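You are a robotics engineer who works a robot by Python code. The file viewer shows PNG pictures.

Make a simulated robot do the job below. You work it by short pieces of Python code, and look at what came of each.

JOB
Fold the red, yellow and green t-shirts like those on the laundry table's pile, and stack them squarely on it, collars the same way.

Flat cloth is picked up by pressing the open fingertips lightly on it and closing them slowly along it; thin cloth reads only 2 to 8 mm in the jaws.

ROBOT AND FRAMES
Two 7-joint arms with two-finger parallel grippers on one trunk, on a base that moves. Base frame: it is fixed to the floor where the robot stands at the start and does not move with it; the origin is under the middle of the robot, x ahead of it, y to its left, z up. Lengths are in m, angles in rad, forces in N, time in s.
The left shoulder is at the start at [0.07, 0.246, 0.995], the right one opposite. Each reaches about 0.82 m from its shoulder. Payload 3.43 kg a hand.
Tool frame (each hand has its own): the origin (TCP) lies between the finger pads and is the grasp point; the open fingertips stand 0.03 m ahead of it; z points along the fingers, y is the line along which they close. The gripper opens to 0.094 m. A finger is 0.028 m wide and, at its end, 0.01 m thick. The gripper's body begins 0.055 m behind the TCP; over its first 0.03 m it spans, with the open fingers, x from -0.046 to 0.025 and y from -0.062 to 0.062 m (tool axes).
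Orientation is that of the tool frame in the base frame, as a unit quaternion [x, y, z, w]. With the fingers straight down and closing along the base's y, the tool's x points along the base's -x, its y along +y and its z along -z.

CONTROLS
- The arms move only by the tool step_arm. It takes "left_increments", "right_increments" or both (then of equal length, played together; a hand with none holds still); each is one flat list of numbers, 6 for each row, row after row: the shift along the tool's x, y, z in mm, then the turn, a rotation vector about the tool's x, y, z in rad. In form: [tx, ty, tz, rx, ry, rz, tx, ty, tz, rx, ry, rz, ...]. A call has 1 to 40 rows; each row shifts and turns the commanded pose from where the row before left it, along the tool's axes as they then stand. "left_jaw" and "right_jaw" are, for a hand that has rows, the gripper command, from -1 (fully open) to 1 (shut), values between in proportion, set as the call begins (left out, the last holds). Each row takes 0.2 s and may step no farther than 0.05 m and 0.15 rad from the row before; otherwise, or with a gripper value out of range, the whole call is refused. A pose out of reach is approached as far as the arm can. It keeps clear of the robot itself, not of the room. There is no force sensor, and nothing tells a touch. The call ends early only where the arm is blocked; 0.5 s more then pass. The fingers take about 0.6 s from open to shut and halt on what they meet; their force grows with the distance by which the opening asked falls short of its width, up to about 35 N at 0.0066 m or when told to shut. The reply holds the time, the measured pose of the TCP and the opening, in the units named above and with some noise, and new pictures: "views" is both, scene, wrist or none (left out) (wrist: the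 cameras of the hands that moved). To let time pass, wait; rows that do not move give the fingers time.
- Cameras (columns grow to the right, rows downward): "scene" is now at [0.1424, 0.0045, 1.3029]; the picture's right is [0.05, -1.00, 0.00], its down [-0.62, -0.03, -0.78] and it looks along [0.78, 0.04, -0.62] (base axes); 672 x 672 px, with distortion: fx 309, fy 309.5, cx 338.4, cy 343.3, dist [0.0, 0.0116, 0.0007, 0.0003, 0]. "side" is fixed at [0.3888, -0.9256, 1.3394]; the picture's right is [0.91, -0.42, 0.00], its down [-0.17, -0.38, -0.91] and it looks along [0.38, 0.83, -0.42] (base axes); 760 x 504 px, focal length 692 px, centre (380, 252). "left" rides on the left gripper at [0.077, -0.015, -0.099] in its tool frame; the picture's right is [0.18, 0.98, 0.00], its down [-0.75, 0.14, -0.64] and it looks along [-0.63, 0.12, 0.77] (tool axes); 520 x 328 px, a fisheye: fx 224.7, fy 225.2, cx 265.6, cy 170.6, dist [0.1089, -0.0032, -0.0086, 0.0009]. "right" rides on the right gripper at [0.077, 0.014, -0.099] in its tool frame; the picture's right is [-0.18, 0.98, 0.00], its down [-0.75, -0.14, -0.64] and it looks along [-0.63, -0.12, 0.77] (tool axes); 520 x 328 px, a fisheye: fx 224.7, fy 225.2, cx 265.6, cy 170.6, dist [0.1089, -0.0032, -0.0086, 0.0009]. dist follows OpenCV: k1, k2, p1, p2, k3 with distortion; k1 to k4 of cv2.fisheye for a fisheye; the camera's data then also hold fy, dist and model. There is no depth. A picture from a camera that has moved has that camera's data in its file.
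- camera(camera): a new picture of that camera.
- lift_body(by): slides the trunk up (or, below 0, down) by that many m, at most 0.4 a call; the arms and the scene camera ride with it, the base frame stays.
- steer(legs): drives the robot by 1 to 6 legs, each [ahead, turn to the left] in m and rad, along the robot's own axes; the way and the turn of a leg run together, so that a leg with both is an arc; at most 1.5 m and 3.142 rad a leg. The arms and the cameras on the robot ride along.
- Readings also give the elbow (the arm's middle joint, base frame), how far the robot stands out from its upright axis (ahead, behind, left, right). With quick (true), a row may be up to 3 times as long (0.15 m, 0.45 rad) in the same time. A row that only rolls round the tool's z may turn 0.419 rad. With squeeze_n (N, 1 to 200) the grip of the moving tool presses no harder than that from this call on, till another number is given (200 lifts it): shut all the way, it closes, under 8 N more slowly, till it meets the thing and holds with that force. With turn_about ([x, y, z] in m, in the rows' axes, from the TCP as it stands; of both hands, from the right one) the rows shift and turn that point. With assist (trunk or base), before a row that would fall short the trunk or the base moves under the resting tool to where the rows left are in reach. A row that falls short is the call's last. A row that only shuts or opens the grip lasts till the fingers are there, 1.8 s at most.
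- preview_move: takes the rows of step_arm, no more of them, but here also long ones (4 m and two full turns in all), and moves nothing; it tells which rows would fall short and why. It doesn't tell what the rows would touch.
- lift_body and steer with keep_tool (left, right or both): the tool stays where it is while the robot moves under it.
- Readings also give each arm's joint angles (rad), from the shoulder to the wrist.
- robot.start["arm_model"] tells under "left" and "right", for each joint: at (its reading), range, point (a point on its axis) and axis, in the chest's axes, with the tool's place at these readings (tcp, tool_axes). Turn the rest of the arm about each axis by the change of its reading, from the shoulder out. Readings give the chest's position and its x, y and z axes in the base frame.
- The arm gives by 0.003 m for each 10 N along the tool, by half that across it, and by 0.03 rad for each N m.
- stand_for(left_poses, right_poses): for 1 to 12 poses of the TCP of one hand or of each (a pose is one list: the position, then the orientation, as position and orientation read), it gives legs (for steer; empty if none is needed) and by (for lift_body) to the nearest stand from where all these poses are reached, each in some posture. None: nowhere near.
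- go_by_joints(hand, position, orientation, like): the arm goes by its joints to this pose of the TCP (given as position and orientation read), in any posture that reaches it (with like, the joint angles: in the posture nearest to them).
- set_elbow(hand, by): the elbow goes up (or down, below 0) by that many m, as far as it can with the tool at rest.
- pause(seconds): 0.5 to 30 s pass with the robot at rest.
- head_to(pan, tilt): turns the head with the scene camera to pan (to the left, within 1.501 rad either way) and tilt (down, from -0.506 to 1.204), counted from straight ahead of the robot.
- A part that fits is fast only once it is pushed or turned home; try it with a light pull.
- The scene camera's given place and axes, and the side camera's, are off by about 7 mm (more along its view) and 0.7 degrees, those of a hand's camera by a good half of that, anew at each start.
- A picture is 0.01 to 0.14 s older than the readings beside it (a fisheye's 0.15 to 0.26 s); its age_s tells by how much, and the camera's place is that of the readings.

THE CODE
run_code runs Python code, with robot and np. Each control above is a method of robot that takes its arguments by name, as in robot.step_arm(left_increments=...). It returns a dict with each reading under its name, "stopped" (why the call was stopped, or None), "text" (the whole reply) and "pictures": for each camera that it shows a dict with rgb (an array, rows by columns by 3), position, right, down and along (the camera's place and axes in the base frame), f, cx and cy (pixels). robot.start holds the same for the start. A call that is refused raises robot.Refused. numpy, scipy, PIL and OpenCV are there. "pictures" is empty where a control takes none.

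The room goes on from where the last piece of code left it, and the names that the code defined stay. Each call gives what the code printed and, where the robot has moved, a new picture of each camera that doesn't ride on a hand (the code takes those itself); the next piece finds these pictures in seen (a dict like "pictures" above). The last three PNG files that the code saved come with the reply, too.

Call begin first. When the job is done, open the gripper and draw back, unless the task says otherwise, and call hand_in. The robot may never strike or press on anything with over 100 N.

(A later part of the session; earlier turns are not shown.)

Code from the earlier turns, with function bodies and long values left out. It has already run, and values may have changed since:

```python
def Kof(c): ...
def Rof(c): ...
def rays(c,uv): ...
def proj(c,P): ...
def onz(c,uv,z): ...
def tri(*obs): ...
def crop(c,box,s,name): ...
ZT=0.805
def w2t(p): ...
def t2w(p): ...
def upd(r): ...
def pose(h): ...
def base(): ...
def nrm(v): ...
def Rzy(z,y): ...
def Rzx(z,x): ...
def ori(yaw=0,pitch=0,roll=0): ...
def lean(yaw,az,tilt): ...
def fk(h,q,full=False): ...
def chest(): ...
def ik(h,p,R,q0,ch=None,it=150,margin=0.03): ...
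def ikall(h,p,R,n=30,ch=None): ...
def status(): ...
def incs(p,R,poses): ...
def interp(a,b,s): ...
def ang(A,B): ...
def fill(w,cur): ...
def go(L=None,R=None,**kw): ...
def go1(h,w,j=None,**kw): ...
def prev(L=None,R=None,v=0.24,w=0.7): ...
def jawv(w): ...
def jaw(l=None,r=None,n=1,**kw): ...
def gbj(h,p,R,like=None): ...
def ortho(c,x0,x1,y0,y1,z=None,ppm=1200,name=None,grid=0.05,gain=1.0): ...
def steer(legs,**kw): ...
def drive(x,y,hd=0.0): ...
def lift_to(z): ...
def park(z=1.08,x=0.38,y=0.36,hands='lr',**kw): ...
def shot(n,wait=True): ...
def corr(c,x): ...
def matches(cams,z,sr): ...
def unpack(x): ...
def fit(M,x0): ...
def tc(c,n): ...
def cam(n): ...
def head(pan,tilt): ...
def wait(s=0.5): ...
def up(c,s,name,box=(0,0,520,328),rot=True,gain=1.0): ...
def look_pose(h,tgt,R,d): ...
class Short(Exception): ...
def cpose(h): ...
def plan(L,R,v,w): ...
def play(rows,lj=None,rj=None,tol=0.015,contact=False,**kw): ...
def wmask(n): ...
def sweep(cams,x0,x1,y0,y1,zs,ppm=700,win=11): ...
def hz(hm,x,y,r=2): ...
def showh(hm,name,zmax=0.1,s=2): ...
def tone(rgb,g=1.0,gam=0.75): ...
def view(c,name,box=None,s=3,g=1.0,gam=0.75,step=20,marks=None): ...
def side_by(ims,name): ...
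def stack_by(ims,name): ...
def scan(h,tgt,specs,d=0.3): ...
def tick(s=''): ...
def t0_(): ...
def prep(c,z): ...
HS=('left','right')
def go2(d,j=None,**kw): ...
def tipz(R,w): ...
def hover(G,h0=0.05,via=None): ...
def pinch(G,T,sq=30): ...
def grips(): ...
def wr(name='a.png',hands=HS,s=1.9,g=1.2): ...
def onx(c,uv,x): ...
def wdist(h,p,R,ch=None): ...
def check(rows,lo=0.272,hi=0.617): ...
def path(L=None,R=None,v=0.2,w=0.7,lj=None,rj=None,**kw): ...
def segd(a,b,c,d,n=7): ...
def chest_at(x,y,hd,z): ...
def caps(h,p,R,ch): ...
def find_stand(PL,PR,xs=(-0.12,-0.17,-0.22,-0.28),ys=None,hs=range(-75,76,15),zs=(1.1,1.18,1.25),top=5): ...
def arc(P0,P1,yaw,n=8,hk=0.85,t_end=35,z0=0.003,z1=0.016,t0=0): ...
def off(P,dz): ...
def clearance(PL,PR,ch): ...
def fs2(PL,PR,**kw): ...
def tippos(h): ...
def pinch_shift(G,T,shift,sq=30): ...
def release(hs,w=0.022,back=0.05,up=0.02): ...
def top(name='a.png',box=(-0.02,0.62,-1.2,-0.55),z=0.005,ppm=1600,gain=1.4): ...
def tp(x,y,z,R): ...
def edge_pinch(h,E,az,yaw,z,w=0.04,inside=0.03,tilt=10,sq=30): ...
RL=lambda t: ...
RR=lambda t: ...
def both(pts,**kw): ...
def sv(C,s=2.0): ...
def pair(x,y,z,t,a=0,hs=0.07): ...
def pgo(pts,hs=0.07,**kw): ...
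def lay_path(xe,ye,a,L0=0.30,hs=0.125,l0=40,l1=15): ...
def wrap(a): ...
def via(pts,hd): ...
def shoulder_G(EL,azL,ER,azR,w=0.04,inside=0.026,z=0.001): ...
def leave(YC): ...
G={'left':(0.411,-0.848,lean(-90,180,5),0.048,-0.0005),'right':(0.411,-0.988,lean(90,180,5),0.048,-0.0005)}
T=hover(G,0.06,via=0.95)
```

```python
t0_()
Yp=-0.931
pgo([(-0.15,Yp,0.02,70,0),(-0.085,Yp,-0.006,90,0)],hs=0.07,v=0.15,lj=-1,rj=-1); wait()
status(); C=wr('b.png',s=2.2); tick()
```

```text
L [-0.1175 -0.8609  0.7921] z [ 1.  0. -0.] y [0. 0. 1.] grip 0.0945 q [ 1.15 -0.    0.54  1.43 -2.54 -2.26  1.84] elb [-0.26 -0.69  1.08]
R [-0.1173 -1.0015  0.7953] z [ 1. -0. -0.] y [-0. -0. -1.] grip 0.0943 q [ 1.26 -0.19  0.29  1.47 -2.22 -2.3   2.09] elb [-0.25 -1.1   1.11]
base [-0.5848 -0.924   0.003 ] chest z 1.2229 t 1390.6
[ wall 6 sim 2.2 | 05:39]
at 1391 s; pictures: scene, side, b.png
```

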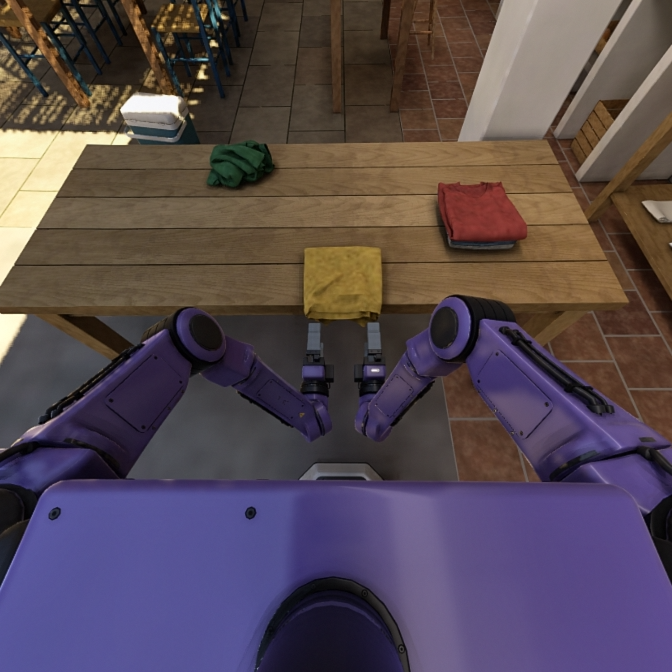

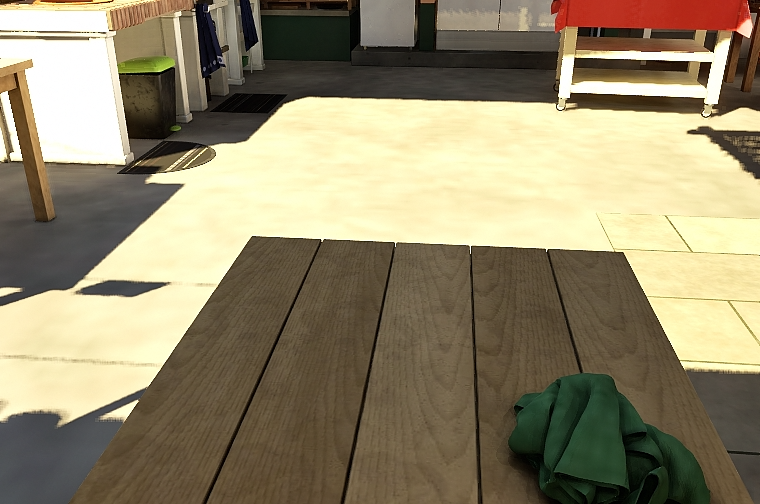

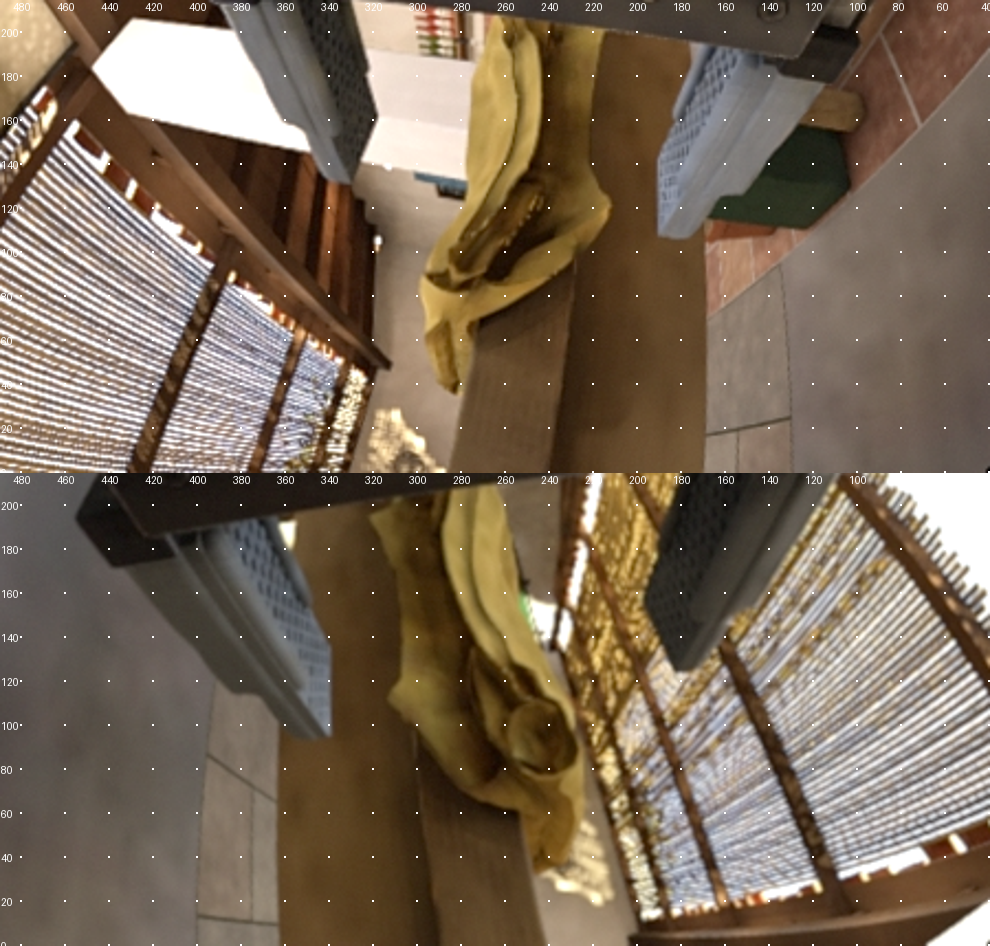

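```python
def ony(c,uv,y):
    d=rays(c,uv); t=(y-c['position'][1])/d[:,1]; return c['position']+d*t[:,None]
cs=cam('scene')
print('L collar pt',tri((C['left'],(213,120)),(C['right'],(322,197))))
print('L collar pt',ony(C['left'],[(213,120)],-0.887)-[0,0,ZT]); print('R collar pt',ony(C['right'],[(313,112)],-0.98)-[0,0,ZT])
print('L side',(ony(C['left'],[(297,85),(278,83),(283,103)],-0.84)-[0,0,ZT]).round(3))
print('L at -0.86',(ony(C['left'],[(283,108),(238,88),(265,120)],-0.861)-[0,0,ZT]).round(3))
print('R at -1.0',(ony(C['right'],[(232,112),(240,110),(290,85),(262,115)],-1.001)-[0,0,ZT]).round(3))
print('R side',(ony(C['right'],[(227,88),(265,75),(240,79)],-1.022)-[0,0,ZT]).round(3))
```

```text
L collar pt (array([-0.0405, -0.8799,  0.7533]), [0.001882164733909102, 0.0018821647339090453])
L collar pt [[-0.0271 -0.887  -0.0464]]
R collar pt [[-0.0341 -0.98   -0.0446]]
L side [[-0.023 -0.84   0.025]
 [-0.029 -0.84   0.007]
 [-0.073 -0.84   0.008]]
L at -0.86 [[-0.032 -0.861  0.016]
 [-0.    -0.861 -0.028]
 [-0.062 -0.861 -0.   ]]
R at -1.0 [[-0.053 -1.001  0.019]
 [-0.053 -1.001  0.012]
 [-0.017 -1.001 -0.029]
 [-0.068 -1.001 -0.005]]
R side [[-0.06  -1.022  0.016]
 [-0.047 -1.022 -0.011]
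 [-0.044 -1.022  0.008]]
at 1391 s; pictures: none, as the robot has not moved
```

```python
t0_()
pgo([(-0.03,Yp,-0.007,90,0)],hs=0.07,v=0.08); pgo([(-0.008,Yp,-0.007,90,0)],hs=0.07,v=0.04)
print(tippos('left'),tippos('right')); C0=wr('a.png',s=2.2)
P=[pair(x,Yp,z,90,0) for x,z in((-0.009,-0.007),(-0.012,-0.005),(-0.015,-0.002),(-0.017,0.002),(-0.018,0.005),(-0.018,0.006),(-0.018,0.006),(-0.018,0.006),(-0.018,0.006),(-0.018,0.006))]
play({'left':[p[0] for p in P],'right':[p[1] for p in P]},lj=1,rj=1,squeeze_n=30)
grips(); print(tippos('left'),tippos('right')); C=wr('b.png',s=2.2); c=top('c.png',box=(-0.13,0.3,-1.15,-0.71),z=0.02,ppm=2200); tick()
```

```text
[-0.0083 -0.8627  0.7934] [-0.0066 -1.0014  0.7919]
grip {'left': 0.0071, 'right': 0.0077}
[-0.0183 -0.8607  0.8046] [-0.019  -1.0027  0.8064]
[ wall 59 sim 5.1 | 05:41]
at 1396 s; pictures: scene, side, a.png, b.png, c.png
```

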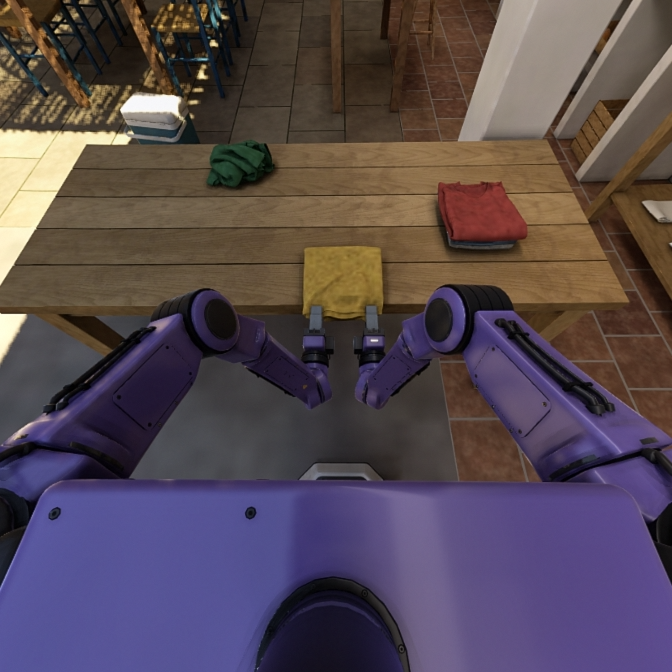

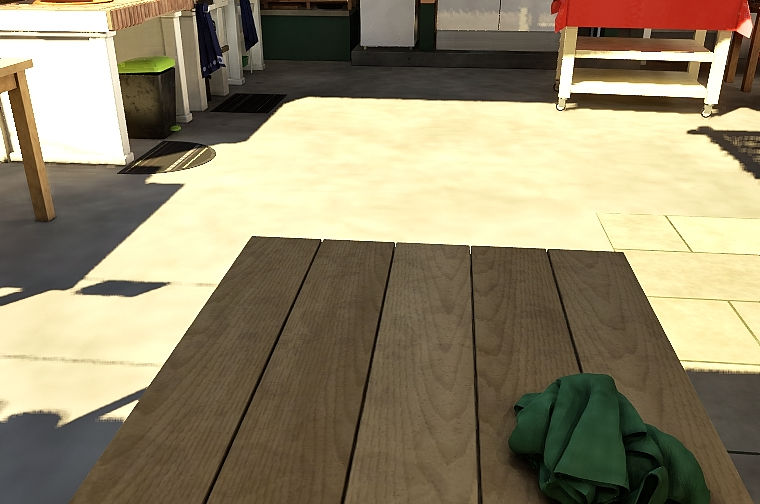

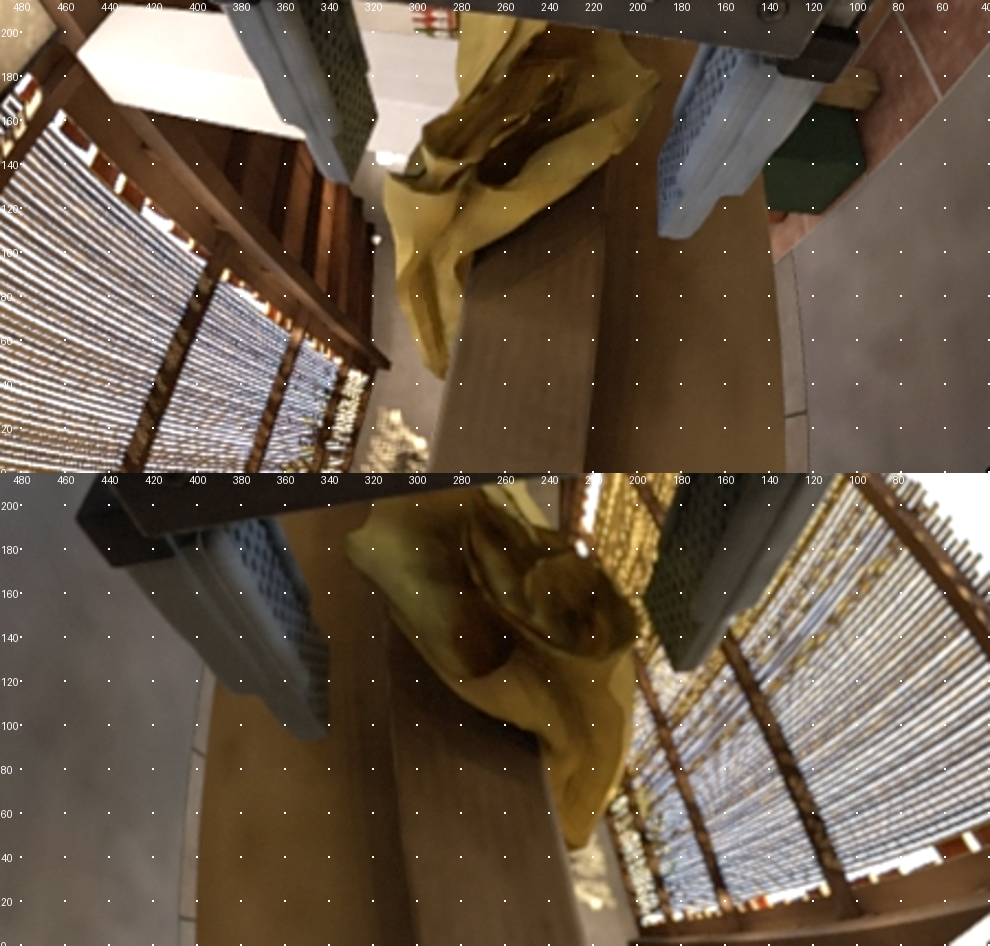

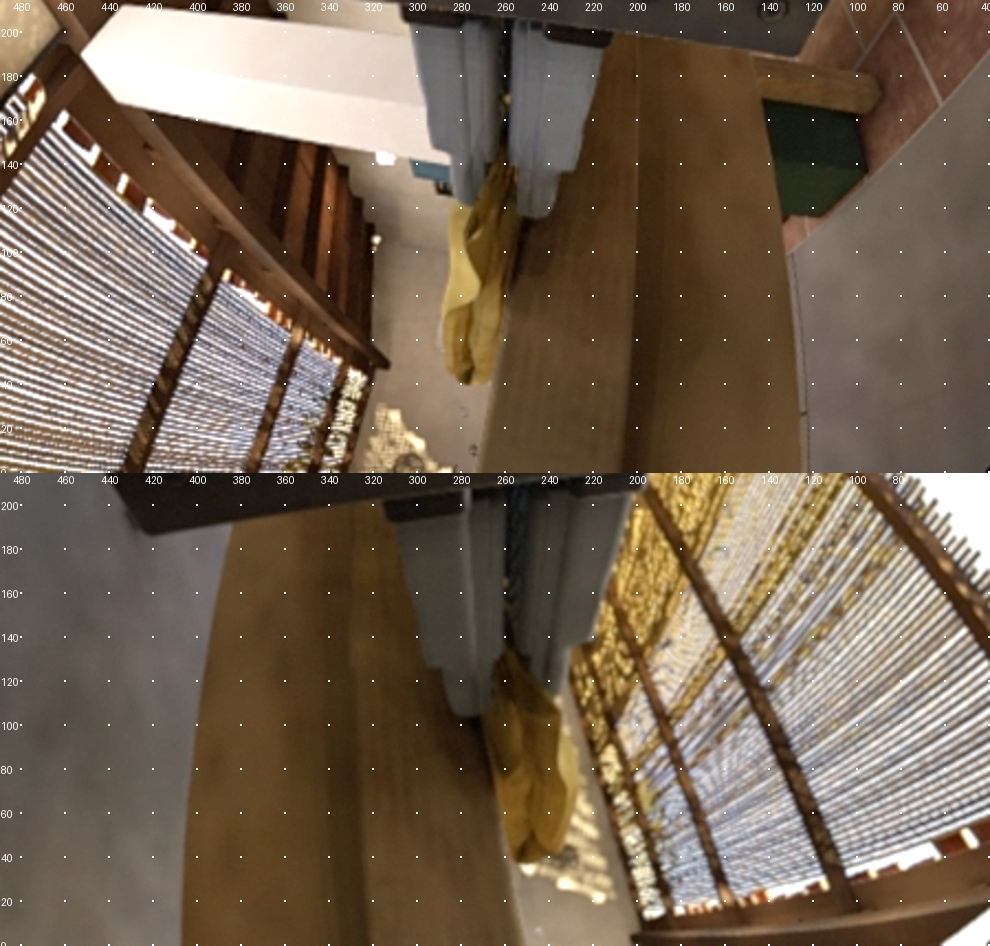

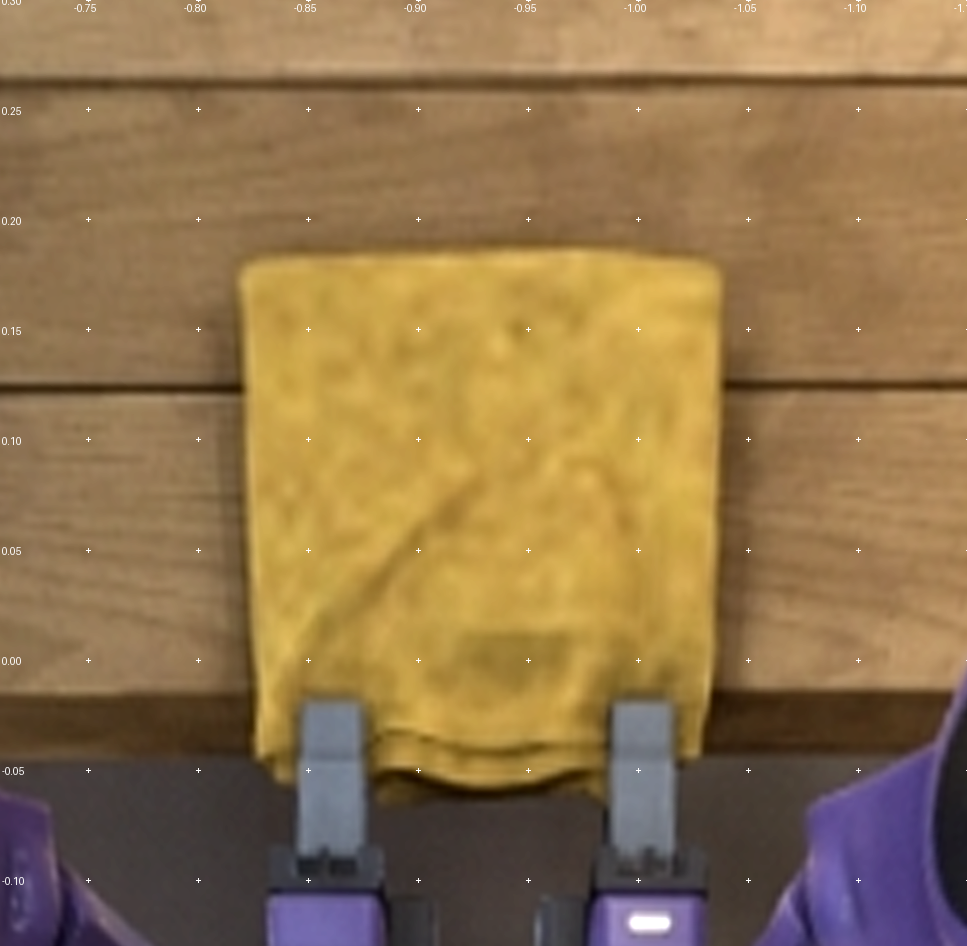

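```python
t0_()
pgo([(-0.02,Yp,0.06,75,0),(0,Yp,0.14,48,0),(0.03,Yp,0.22,22,0),(0.04,Yp,0.30,0,0)],hs=0.0712,v=0.16)
grips(); c=cam('scene'); view(c,'a.png',box=(240,160,440,360),s=4.5); C=wr('b.png')
pgo([(-0.19,Yp+0.007,0.385,0,0)],hs=0.0712,v=0.2)
lift_to(1.168); status(); tick()
```

```text
grip {'left': 0.0069, 'right': 0.0073}
L [-0.1892 -0.8531  1.1629] z [ 0. -0. -1.] y [1. 0. 0.] grip 0.0069 q [ 2.64  0.45  0.99  1.9  -0.19 -1.63 -0.02] elb [-0.37 -0.58  1.4 ]
R [-0.1886 -0.9951  1.1636] z [-0.01 -0.   -1.  ] y [-1.    0.    0.01] grip 0.0073 q [ 2.74  0.39  0.88  1.9  -0.11 -1.57 -0.14] elb [-0.39 -1.26  1.41]
base [-0.5848 -0.924   0.003 ] chest z 1.1686 t 1403.9
[ wall 148 sim 8.2 | 05:44]
at 1404 s; pictures: scene, side, a.png, b.png
```

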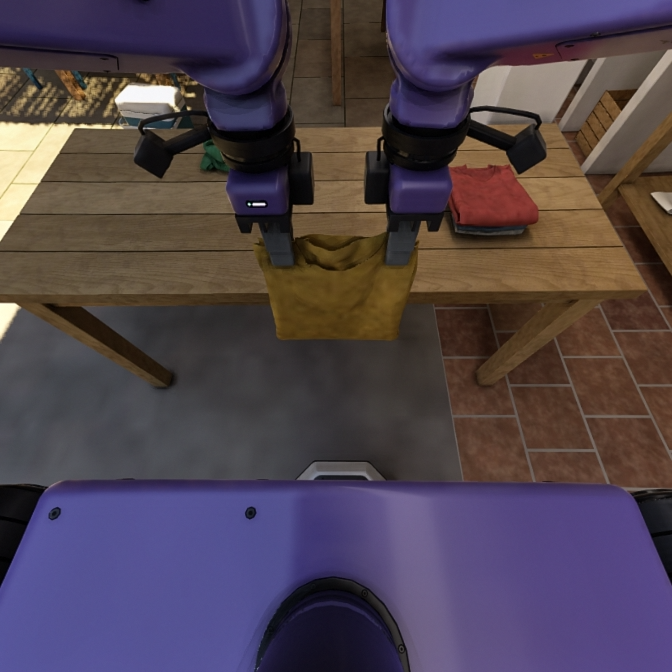

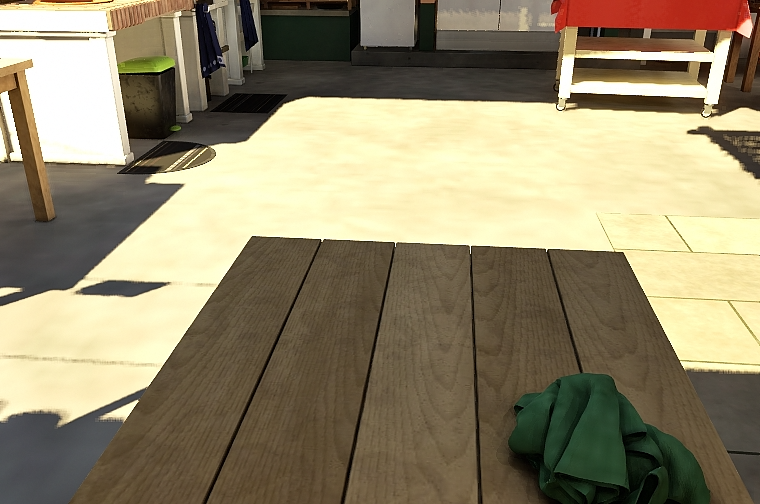

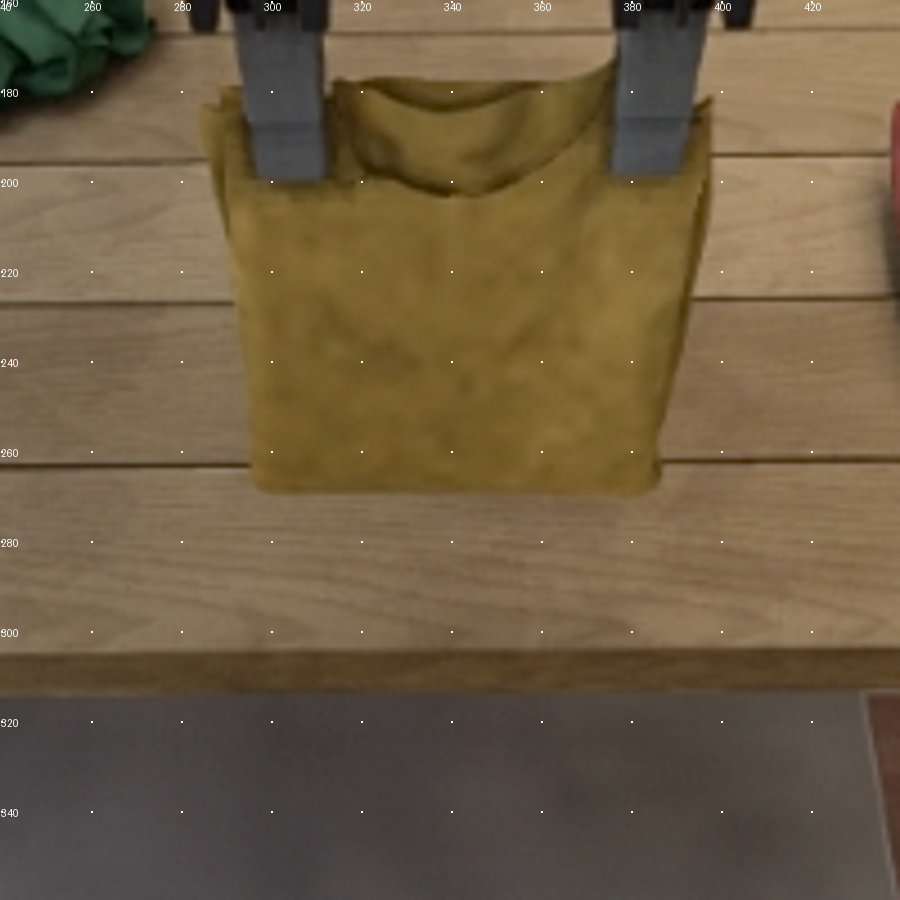

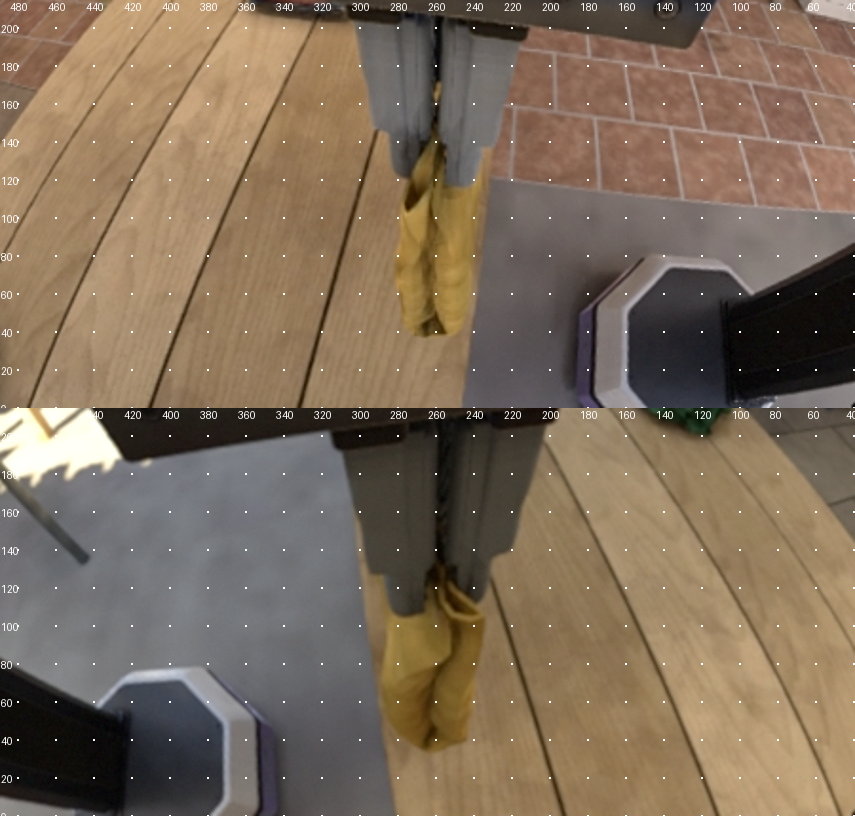

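```python
t0_()
via([(-0.18,-1.305)],0)
steer([[-0.095-base()[0],0]]); status(); grips(); tick()
print(tippos('left'),tippos('right'))
```

```text
legs [[0.0, -0.758], [0.556, 0.0], [0.0, 0.755]]
base [-0.1784 -1.3032  0.    ]
L [ 0.3033 -1.2352  1.1605] z [-0. -0. -1.] y [ 1.  0. -0.] grip 0.0065 q [ 2.64  0.45  0.99  1.9  -0.19 -1.63 -0.02] elb [ 0.12 -0.95  1.4 ]
R [ 0.3037 -1.3774  1.1599] z [-0.01 -0.   -1.  ] y [-1.   -0.01  0.01] grip 0.0071 q [ 2.73  0.39  0.88  1.9  -0.11 -1.56 -0.14] elb [ 0.1  -1.64  1.41]
base [-0.0939 -1.303  -0.006 ] chest z 1.1677 t 1413.7
grip {'left': 0.0065, 'right': 0.0071}
[ wall 123 sim 9.8 | 05:46]
[ 0.3032 -1.2352  1.1305] [ 0.3034 -1.3775  1.1299]
at 1414 s; pictures: scene, side
```

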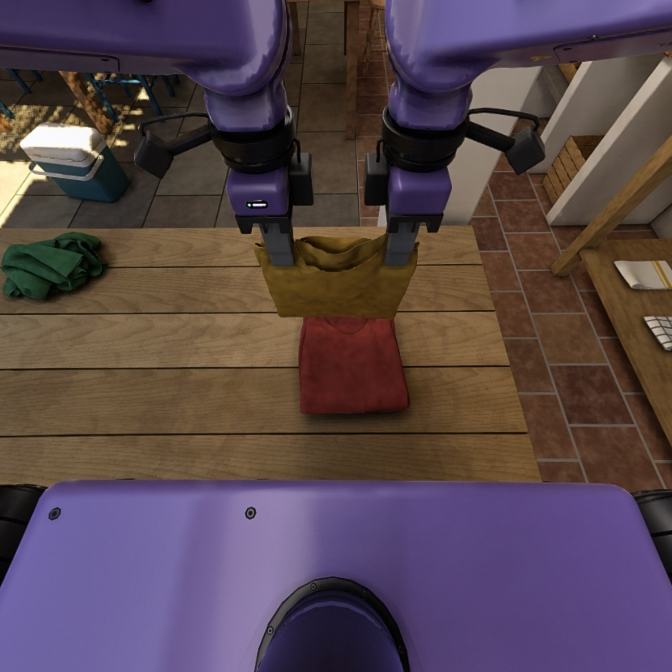

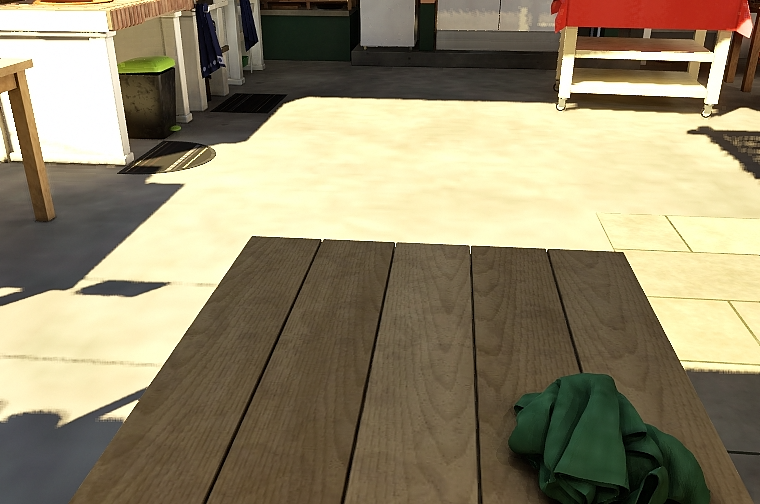

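```python
t0_()
pgo([(0.183,-1.329,0.295,-8,0)],hs=0.0712,v=0.12); wait(0.8)
C=wr('b.png',s=2.2); c=cam('scene'); view(c,'a.png',box=(250,300,470,490),s=4.5); status(); tick()
```

```text
L [ 0.183  -1.2569  1.126 ] z [-0.13 -0.   -0.99] y [ 0.99 -0.   -0.13] grip 0.0065 q [ 2.71  0.46  1.07  2.2  -0.07 -1.48  0.1 ] elb [ 0.1  -0.95  1.41]
R [ 0.1827 -1.4002  1.1248] z [-0.13  0.   -0.99] y [-0.99 -0.    0.13] grip 0.0071 q [ 2.7   0.66  1.05  2.29 -0.13 -1.6   0.14] elb [ 0.09 -1.7   1.38]
base [-0.0941 -1.303  -0.006 ] chest z 1.1674 t 1419.5
[ wall 74 sim 5.8 | 05:48]
at 1421 s; pictures: scene, side, b.png, a.png
```

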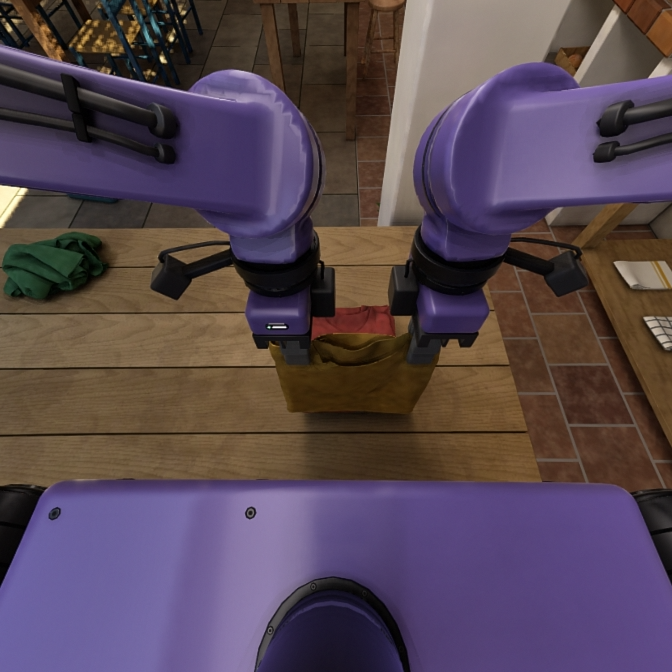

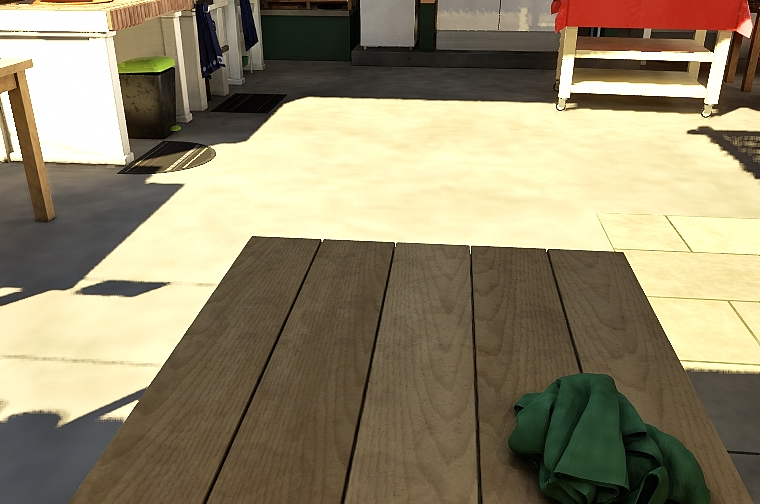

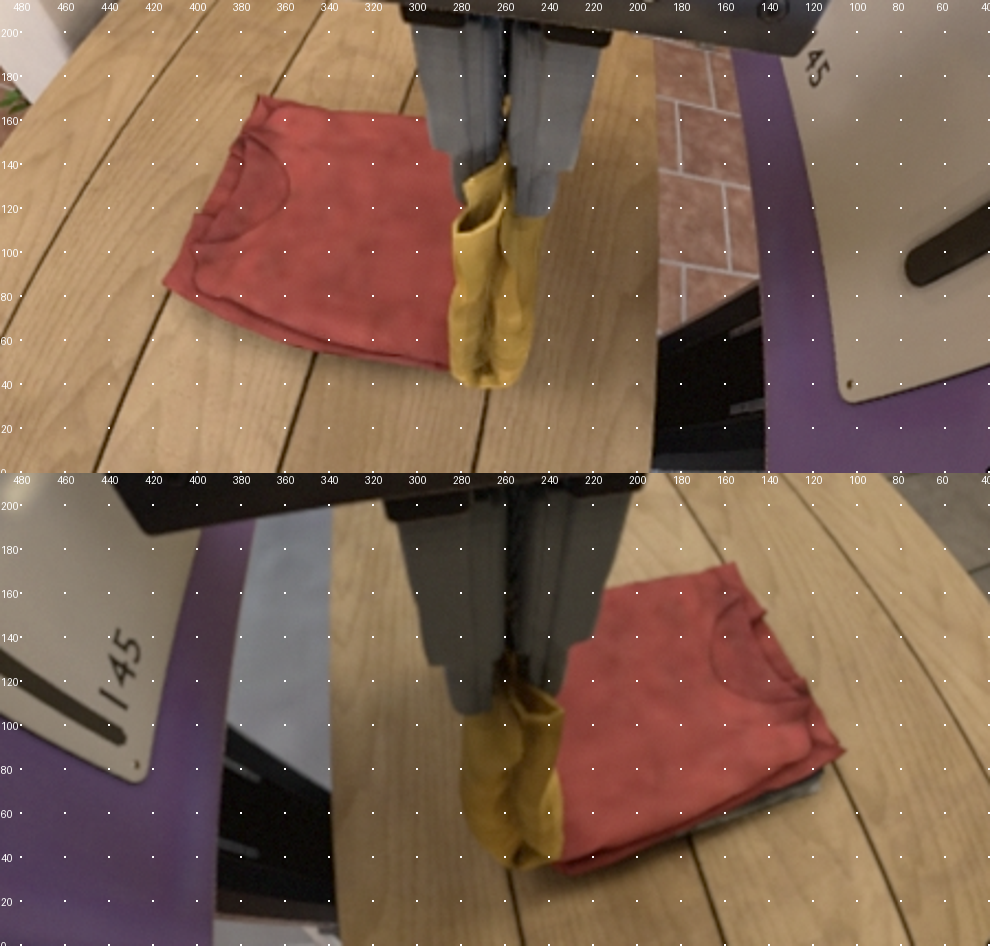

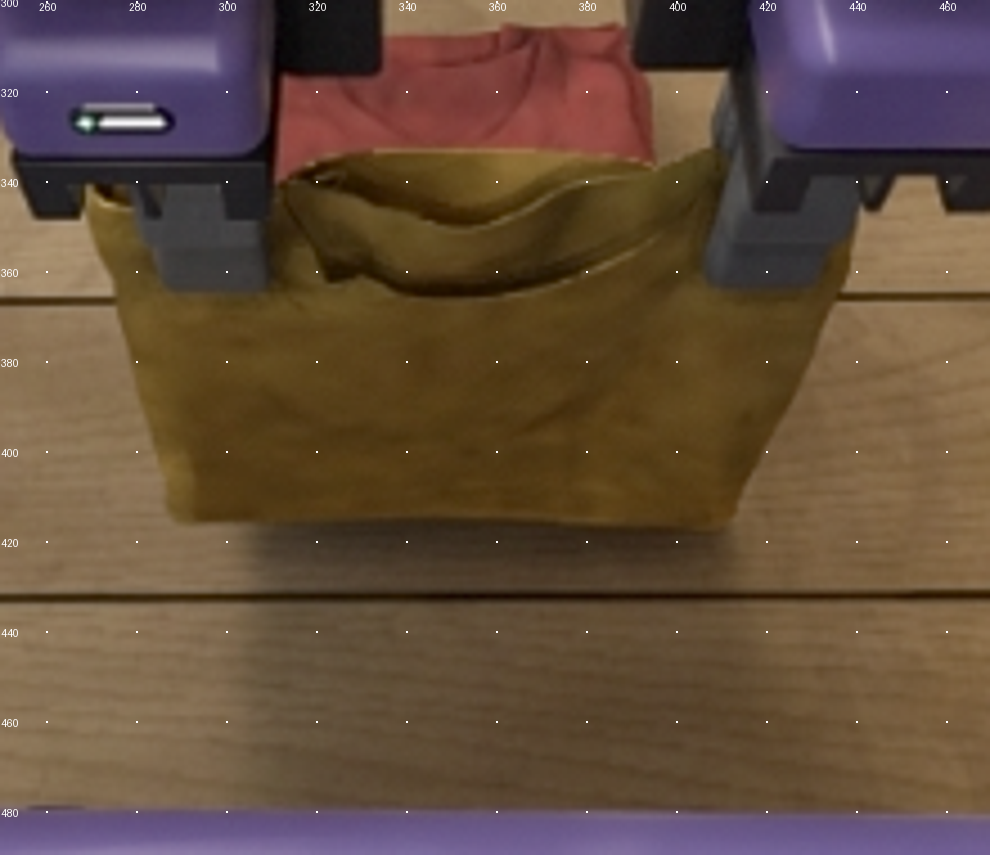

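```python
print('yL',tri((c,(288,413)),(C['left'],(262,40))))
print('yR',tri((c,(412,414)),(C['right'],(260,36))))
print('red far L',tri((C['left'],(416,86)),(C['right'],(156,173))),'red far R',tri((C['left'],(372,171)),(C['right'],(105,88))))
print('red nose',onz(c,[(302,412),(408,410),(300,395),(409,395)],ZT+0.055))
print('red R near',onz(C['right'],[(236,33),(200,42)],ZT+0.055),'red L near',onz(C['left'],[(287,46),(330,52)],ZT+0.045))
```

```text
yL (array([ 0.1513, -1.2184,  0.9243]), [0.0007440833365957774, 0.0007440833365953253])
yR (array([ 0.1532, -1.4285,  0.9098]), [0.0006011363598575598, 0.0006011363598575199])
red far L (array([ 0.4083, -1.2278,  0.8554]), [0.0013307898688671219, 0.001330789868867438]) red far R (array([ 0.4132, -1.4175,  0.855 ]), [0.00019602232880319785, 0.00019602232880324016])
red nose [[ 0.1711 -1.2332  0.8545]
 [ 0.1749 -1.4339  0.8545]
 [ 0.2043 -1.2274  0.8545]
 [ 0.2041 -1.4387  0.8545]]
red R near [[ 0.1816 -1.4346  0.8545]
 [ 0.2366 -1.4354  0.8545]] red L near [[ 0.1825 -1.2296  0.8445]
 [ 0.2517 -1.2218  0.8445]]
at 1421 s; pictures: none, as the robot has not moved
```

```python
t0_()
pgo([(0.197,-1.335,0.287,-8,0.5),(0.198,-1.335,0.268,-10,0.5),(0.255,-1.333,0.235,-22,1),(0.31,-1.331,0.18,-35,1.5),(0.345,-1.330,0.128,-43,2)],hs=0.0712,v=0.1)
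C=wr('b.png',s=2.2); c=cam('scene'); view(c,'a.png',box=(250,270,470,460),s=4.5); grips(); tick()
```

```text
grip {'left': 0.0065, 'right': 0.0071}
[ wall 109 sim 5.8 | 05:50]
at 1425 s; pictures: scene, side, b.png, a.png
```

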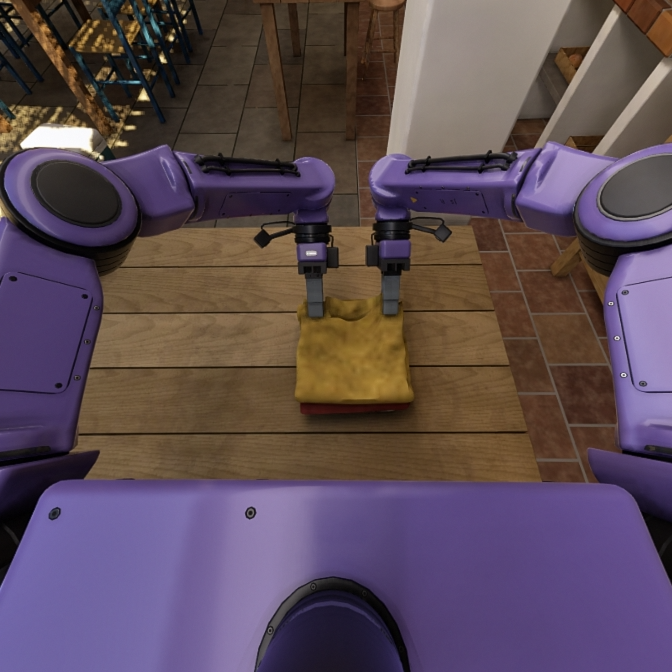

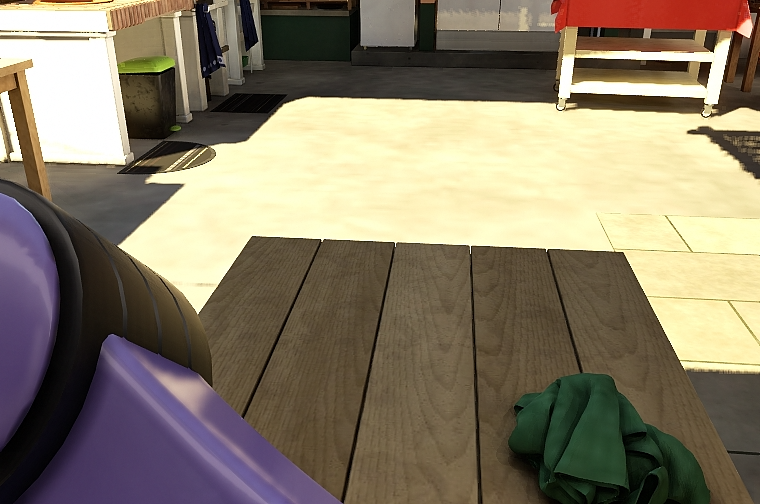

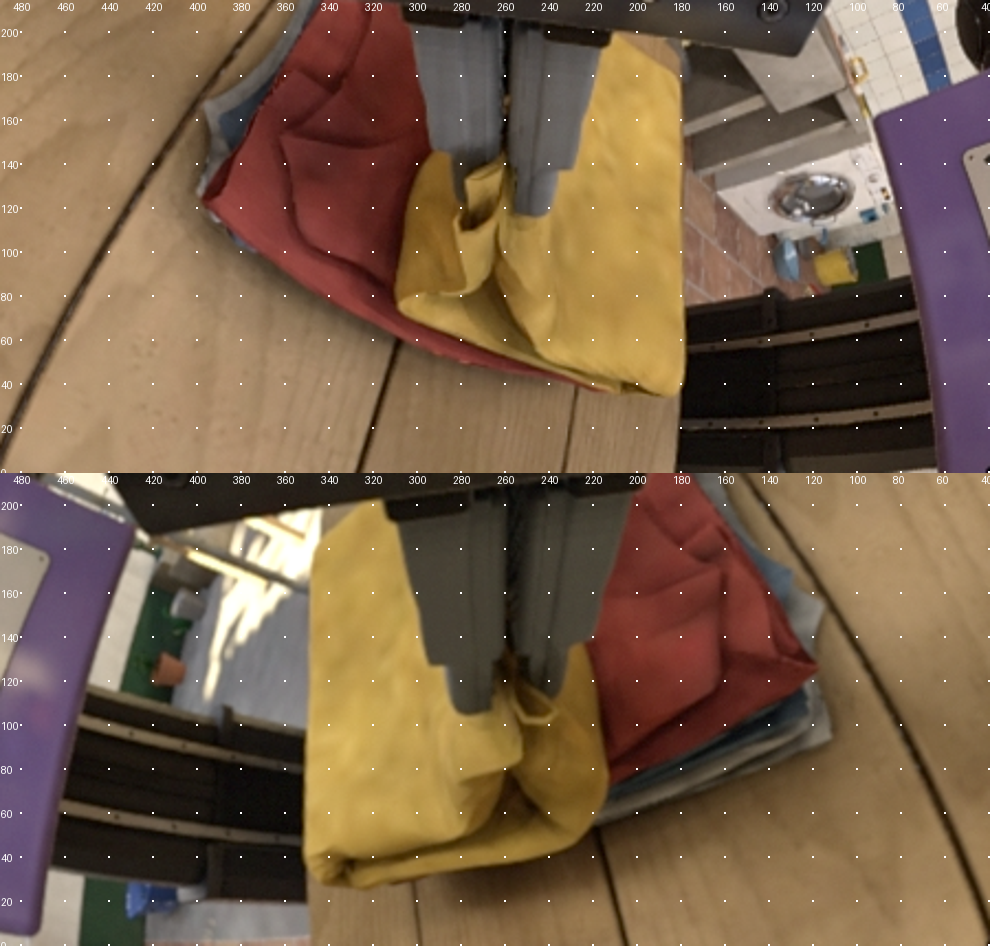

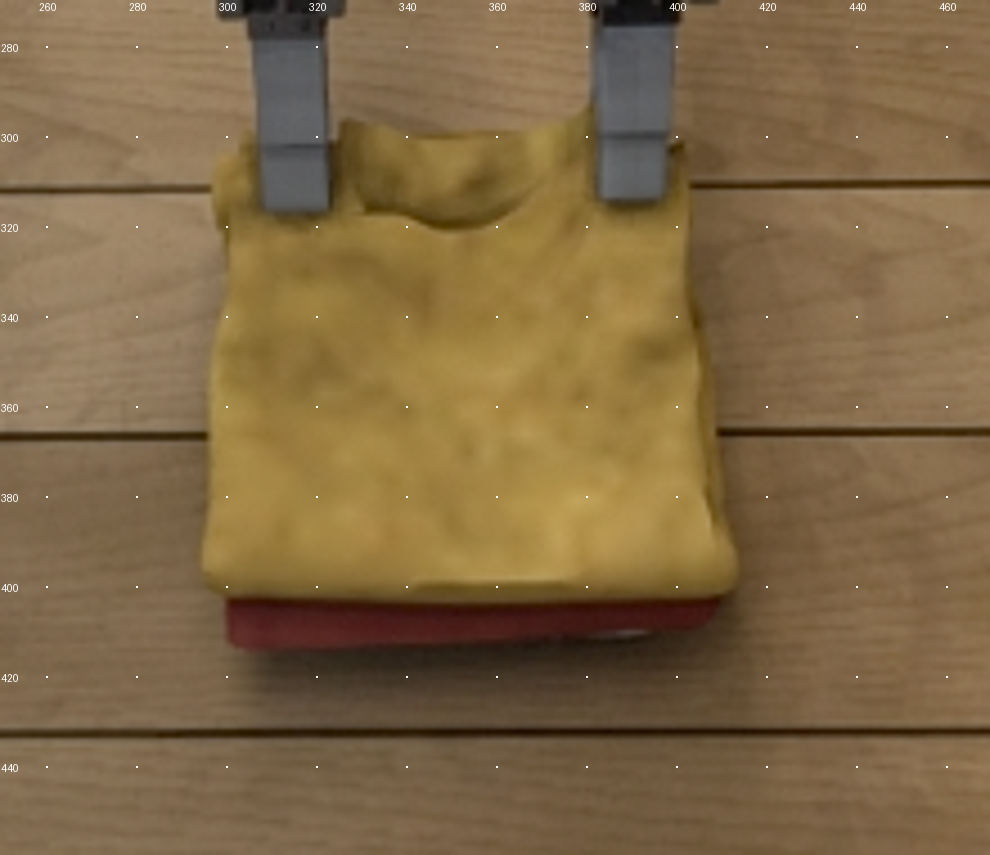

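```python
print('y nose L',tri((c,(295,398)),(C['left'],(182,37))))
print('y nose R',tri((c,(413,397)),(C['right'],(349,33))))
print('y near',onz(c,[(300,402),(355,403.5),(408,401)],ZT+0.078).round(4))
print('r near',onz(c,[(303,413),(355,412),(405,409)],ZT+0.052).round(4))
print(tippos('left'),tippos('right'))
```

```text
y nose L (array([ 0.1857, -1.2267,  0.8988]), [0.0017204608482857717, 0.0017204608482864856])
y nose R (array([ 0.1872, -1.4341,  0.8988]), [0.001462322849531508, 0.0014623228495313874])
y near [[ 0.1841 -1.2314  0.8775]
 [ 0.1812 -1.3329  0.8775]
 [ 0.1859 -1.4306  0.8775]]
r near [[ 0.1702 -1.2348  0.8515]
 [ 0.1721 -1.3337  0.8515]
 [ 0.1778 -1.4291  0.8515]]
[ 0.3421 -1.2602  0.9259] [ 0.3468 -1.3999  0.9265]
at 1425 s; pictures: none, as the robot has not moved
```

```python
t0_()
pgo([(0.305,-1.331,0.19,-35,1.5),(0.25,-1.333,0.25,-22,1),(0.2,-1.335,0.288,-10,1),(0.186,-1.336,0.288,-8,1)],hs=0.0712,v=0.12)
wait(0.5)
pgo([(0.187,-1.336,0.266,-10,1),(0.245,-1.334,0.233,-22,1),(0.302,-1.332,0.18,-35,1.5),(0.34,-1.330,0.128,-43,2)],hs=0.0712,v=0.1)
C=wr('b.png',s=2.2); c=cam('scene'); view(c,'a.png',box=(250,270,470,460),s=4.5); grips(); tick()
```

```text
grip {'left': 0.0064, 'right': 0.007}
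[ wall 174 sim 7.5 | 05:54]
at 1433 s; pictures: scene, side, b.png, a.png
```

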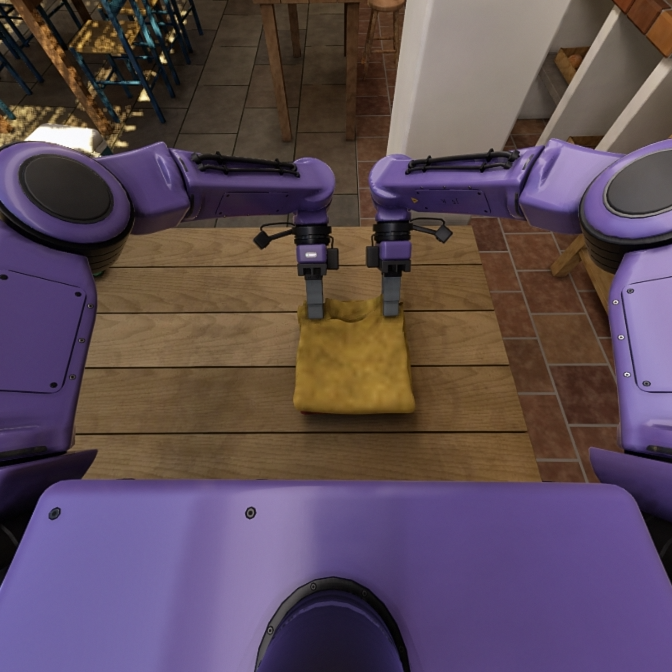

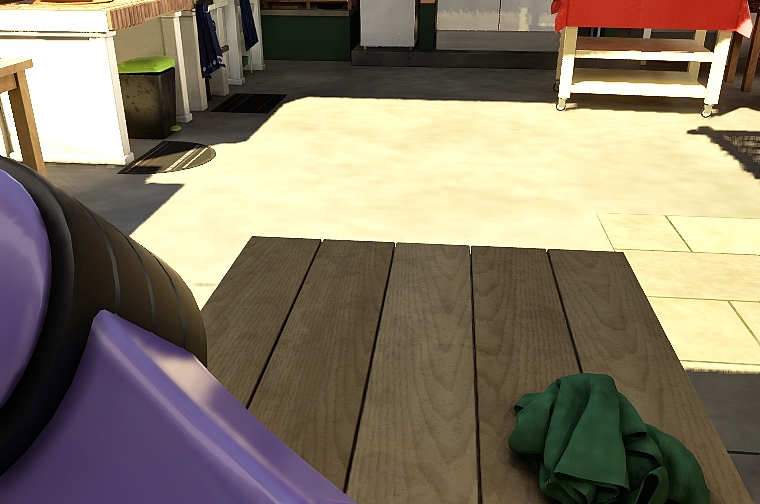

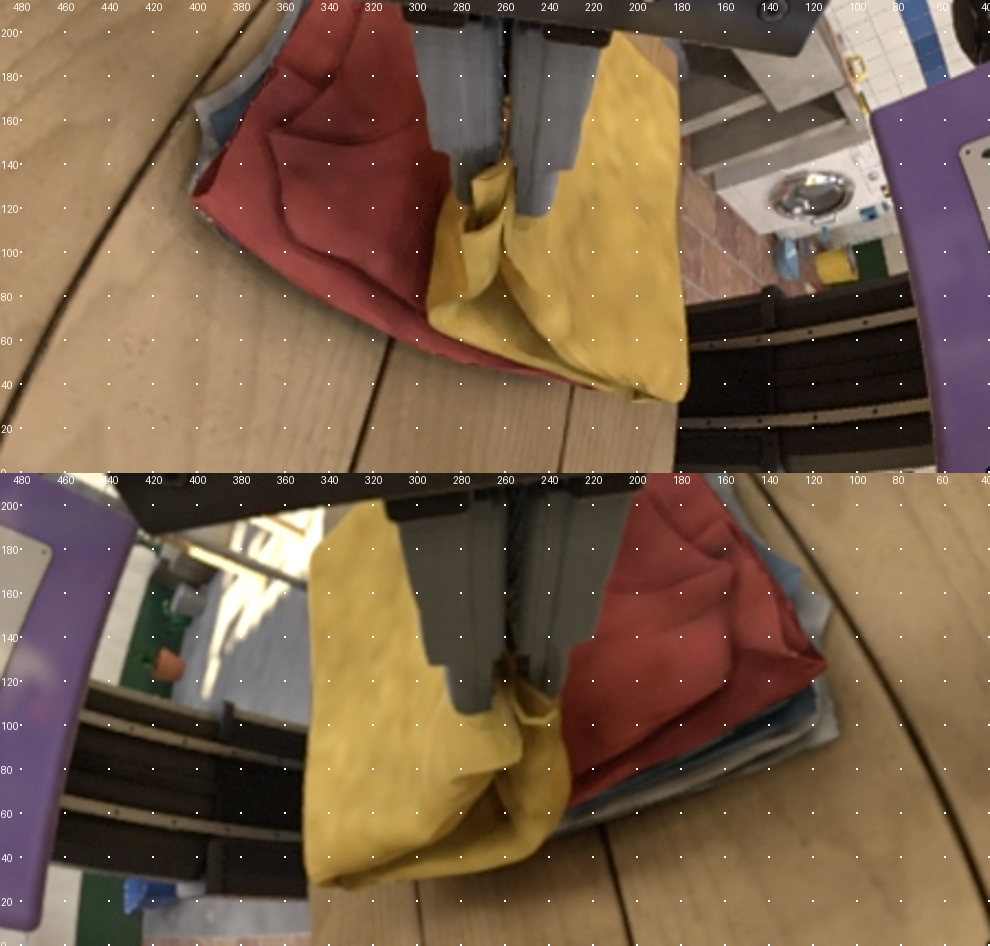

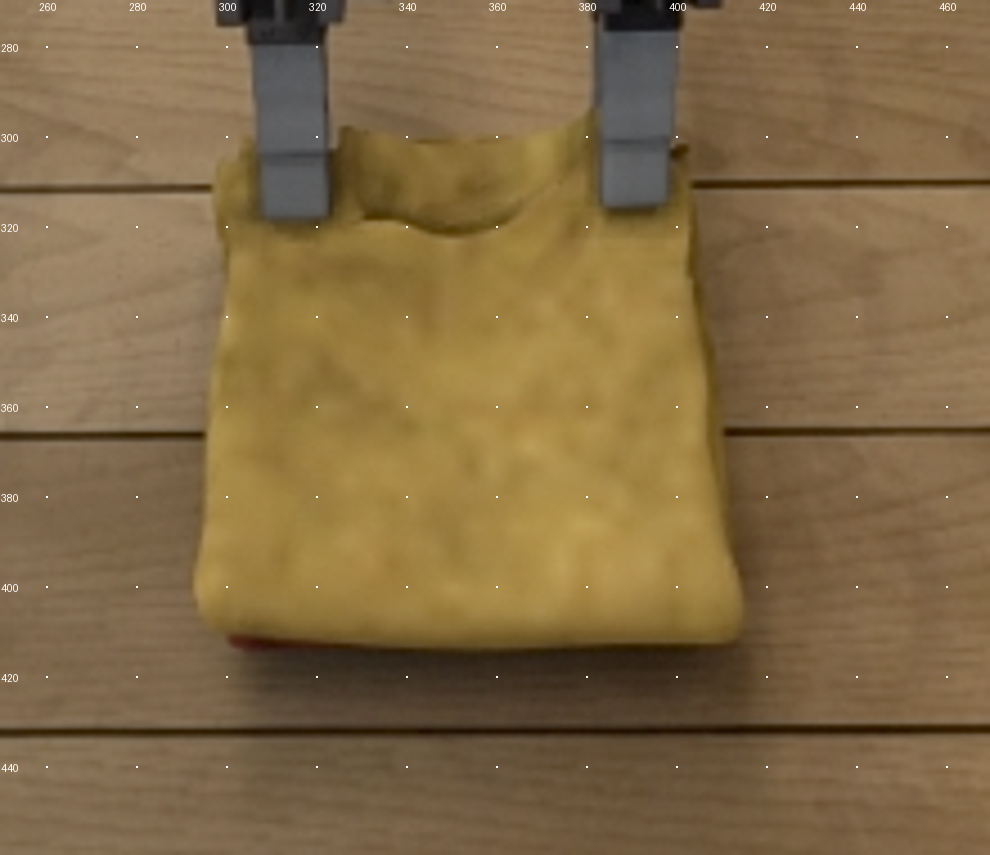

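```python
t0_()
print('y near',onz(c,[(300,411),(355,413.5),(410,412)],ZT+0.078).round(4))
pgo([(0.355,-1.329,0.097,-48,2),(0.363,-1.329,0.075,-52,2)],hs=0.0712,v=0.07)
C=wr('b.png',s=2.2); c=cam('scene'); view(c,'a.png',box=(250,270,470,460),s=4.5); grips(); print(tippos('left'),tippos('right')); tick()
```

```text
y near [[ 0.1669 -1.2324  0.8775]
 [ 0.1623 -1.3325  0.8775]
 [ 0.1651 -1.4322  0.8775]]
grip {'left': 0.0064, 'right': 0.007}
[ 0.361  -1.2566  0.8745] [ 0.3646 -1.3984  0.8761]
[ wall 95 sim 2.4 | 05:56]
at 1436 s; pictures: scene, side, b.png, a.png
```

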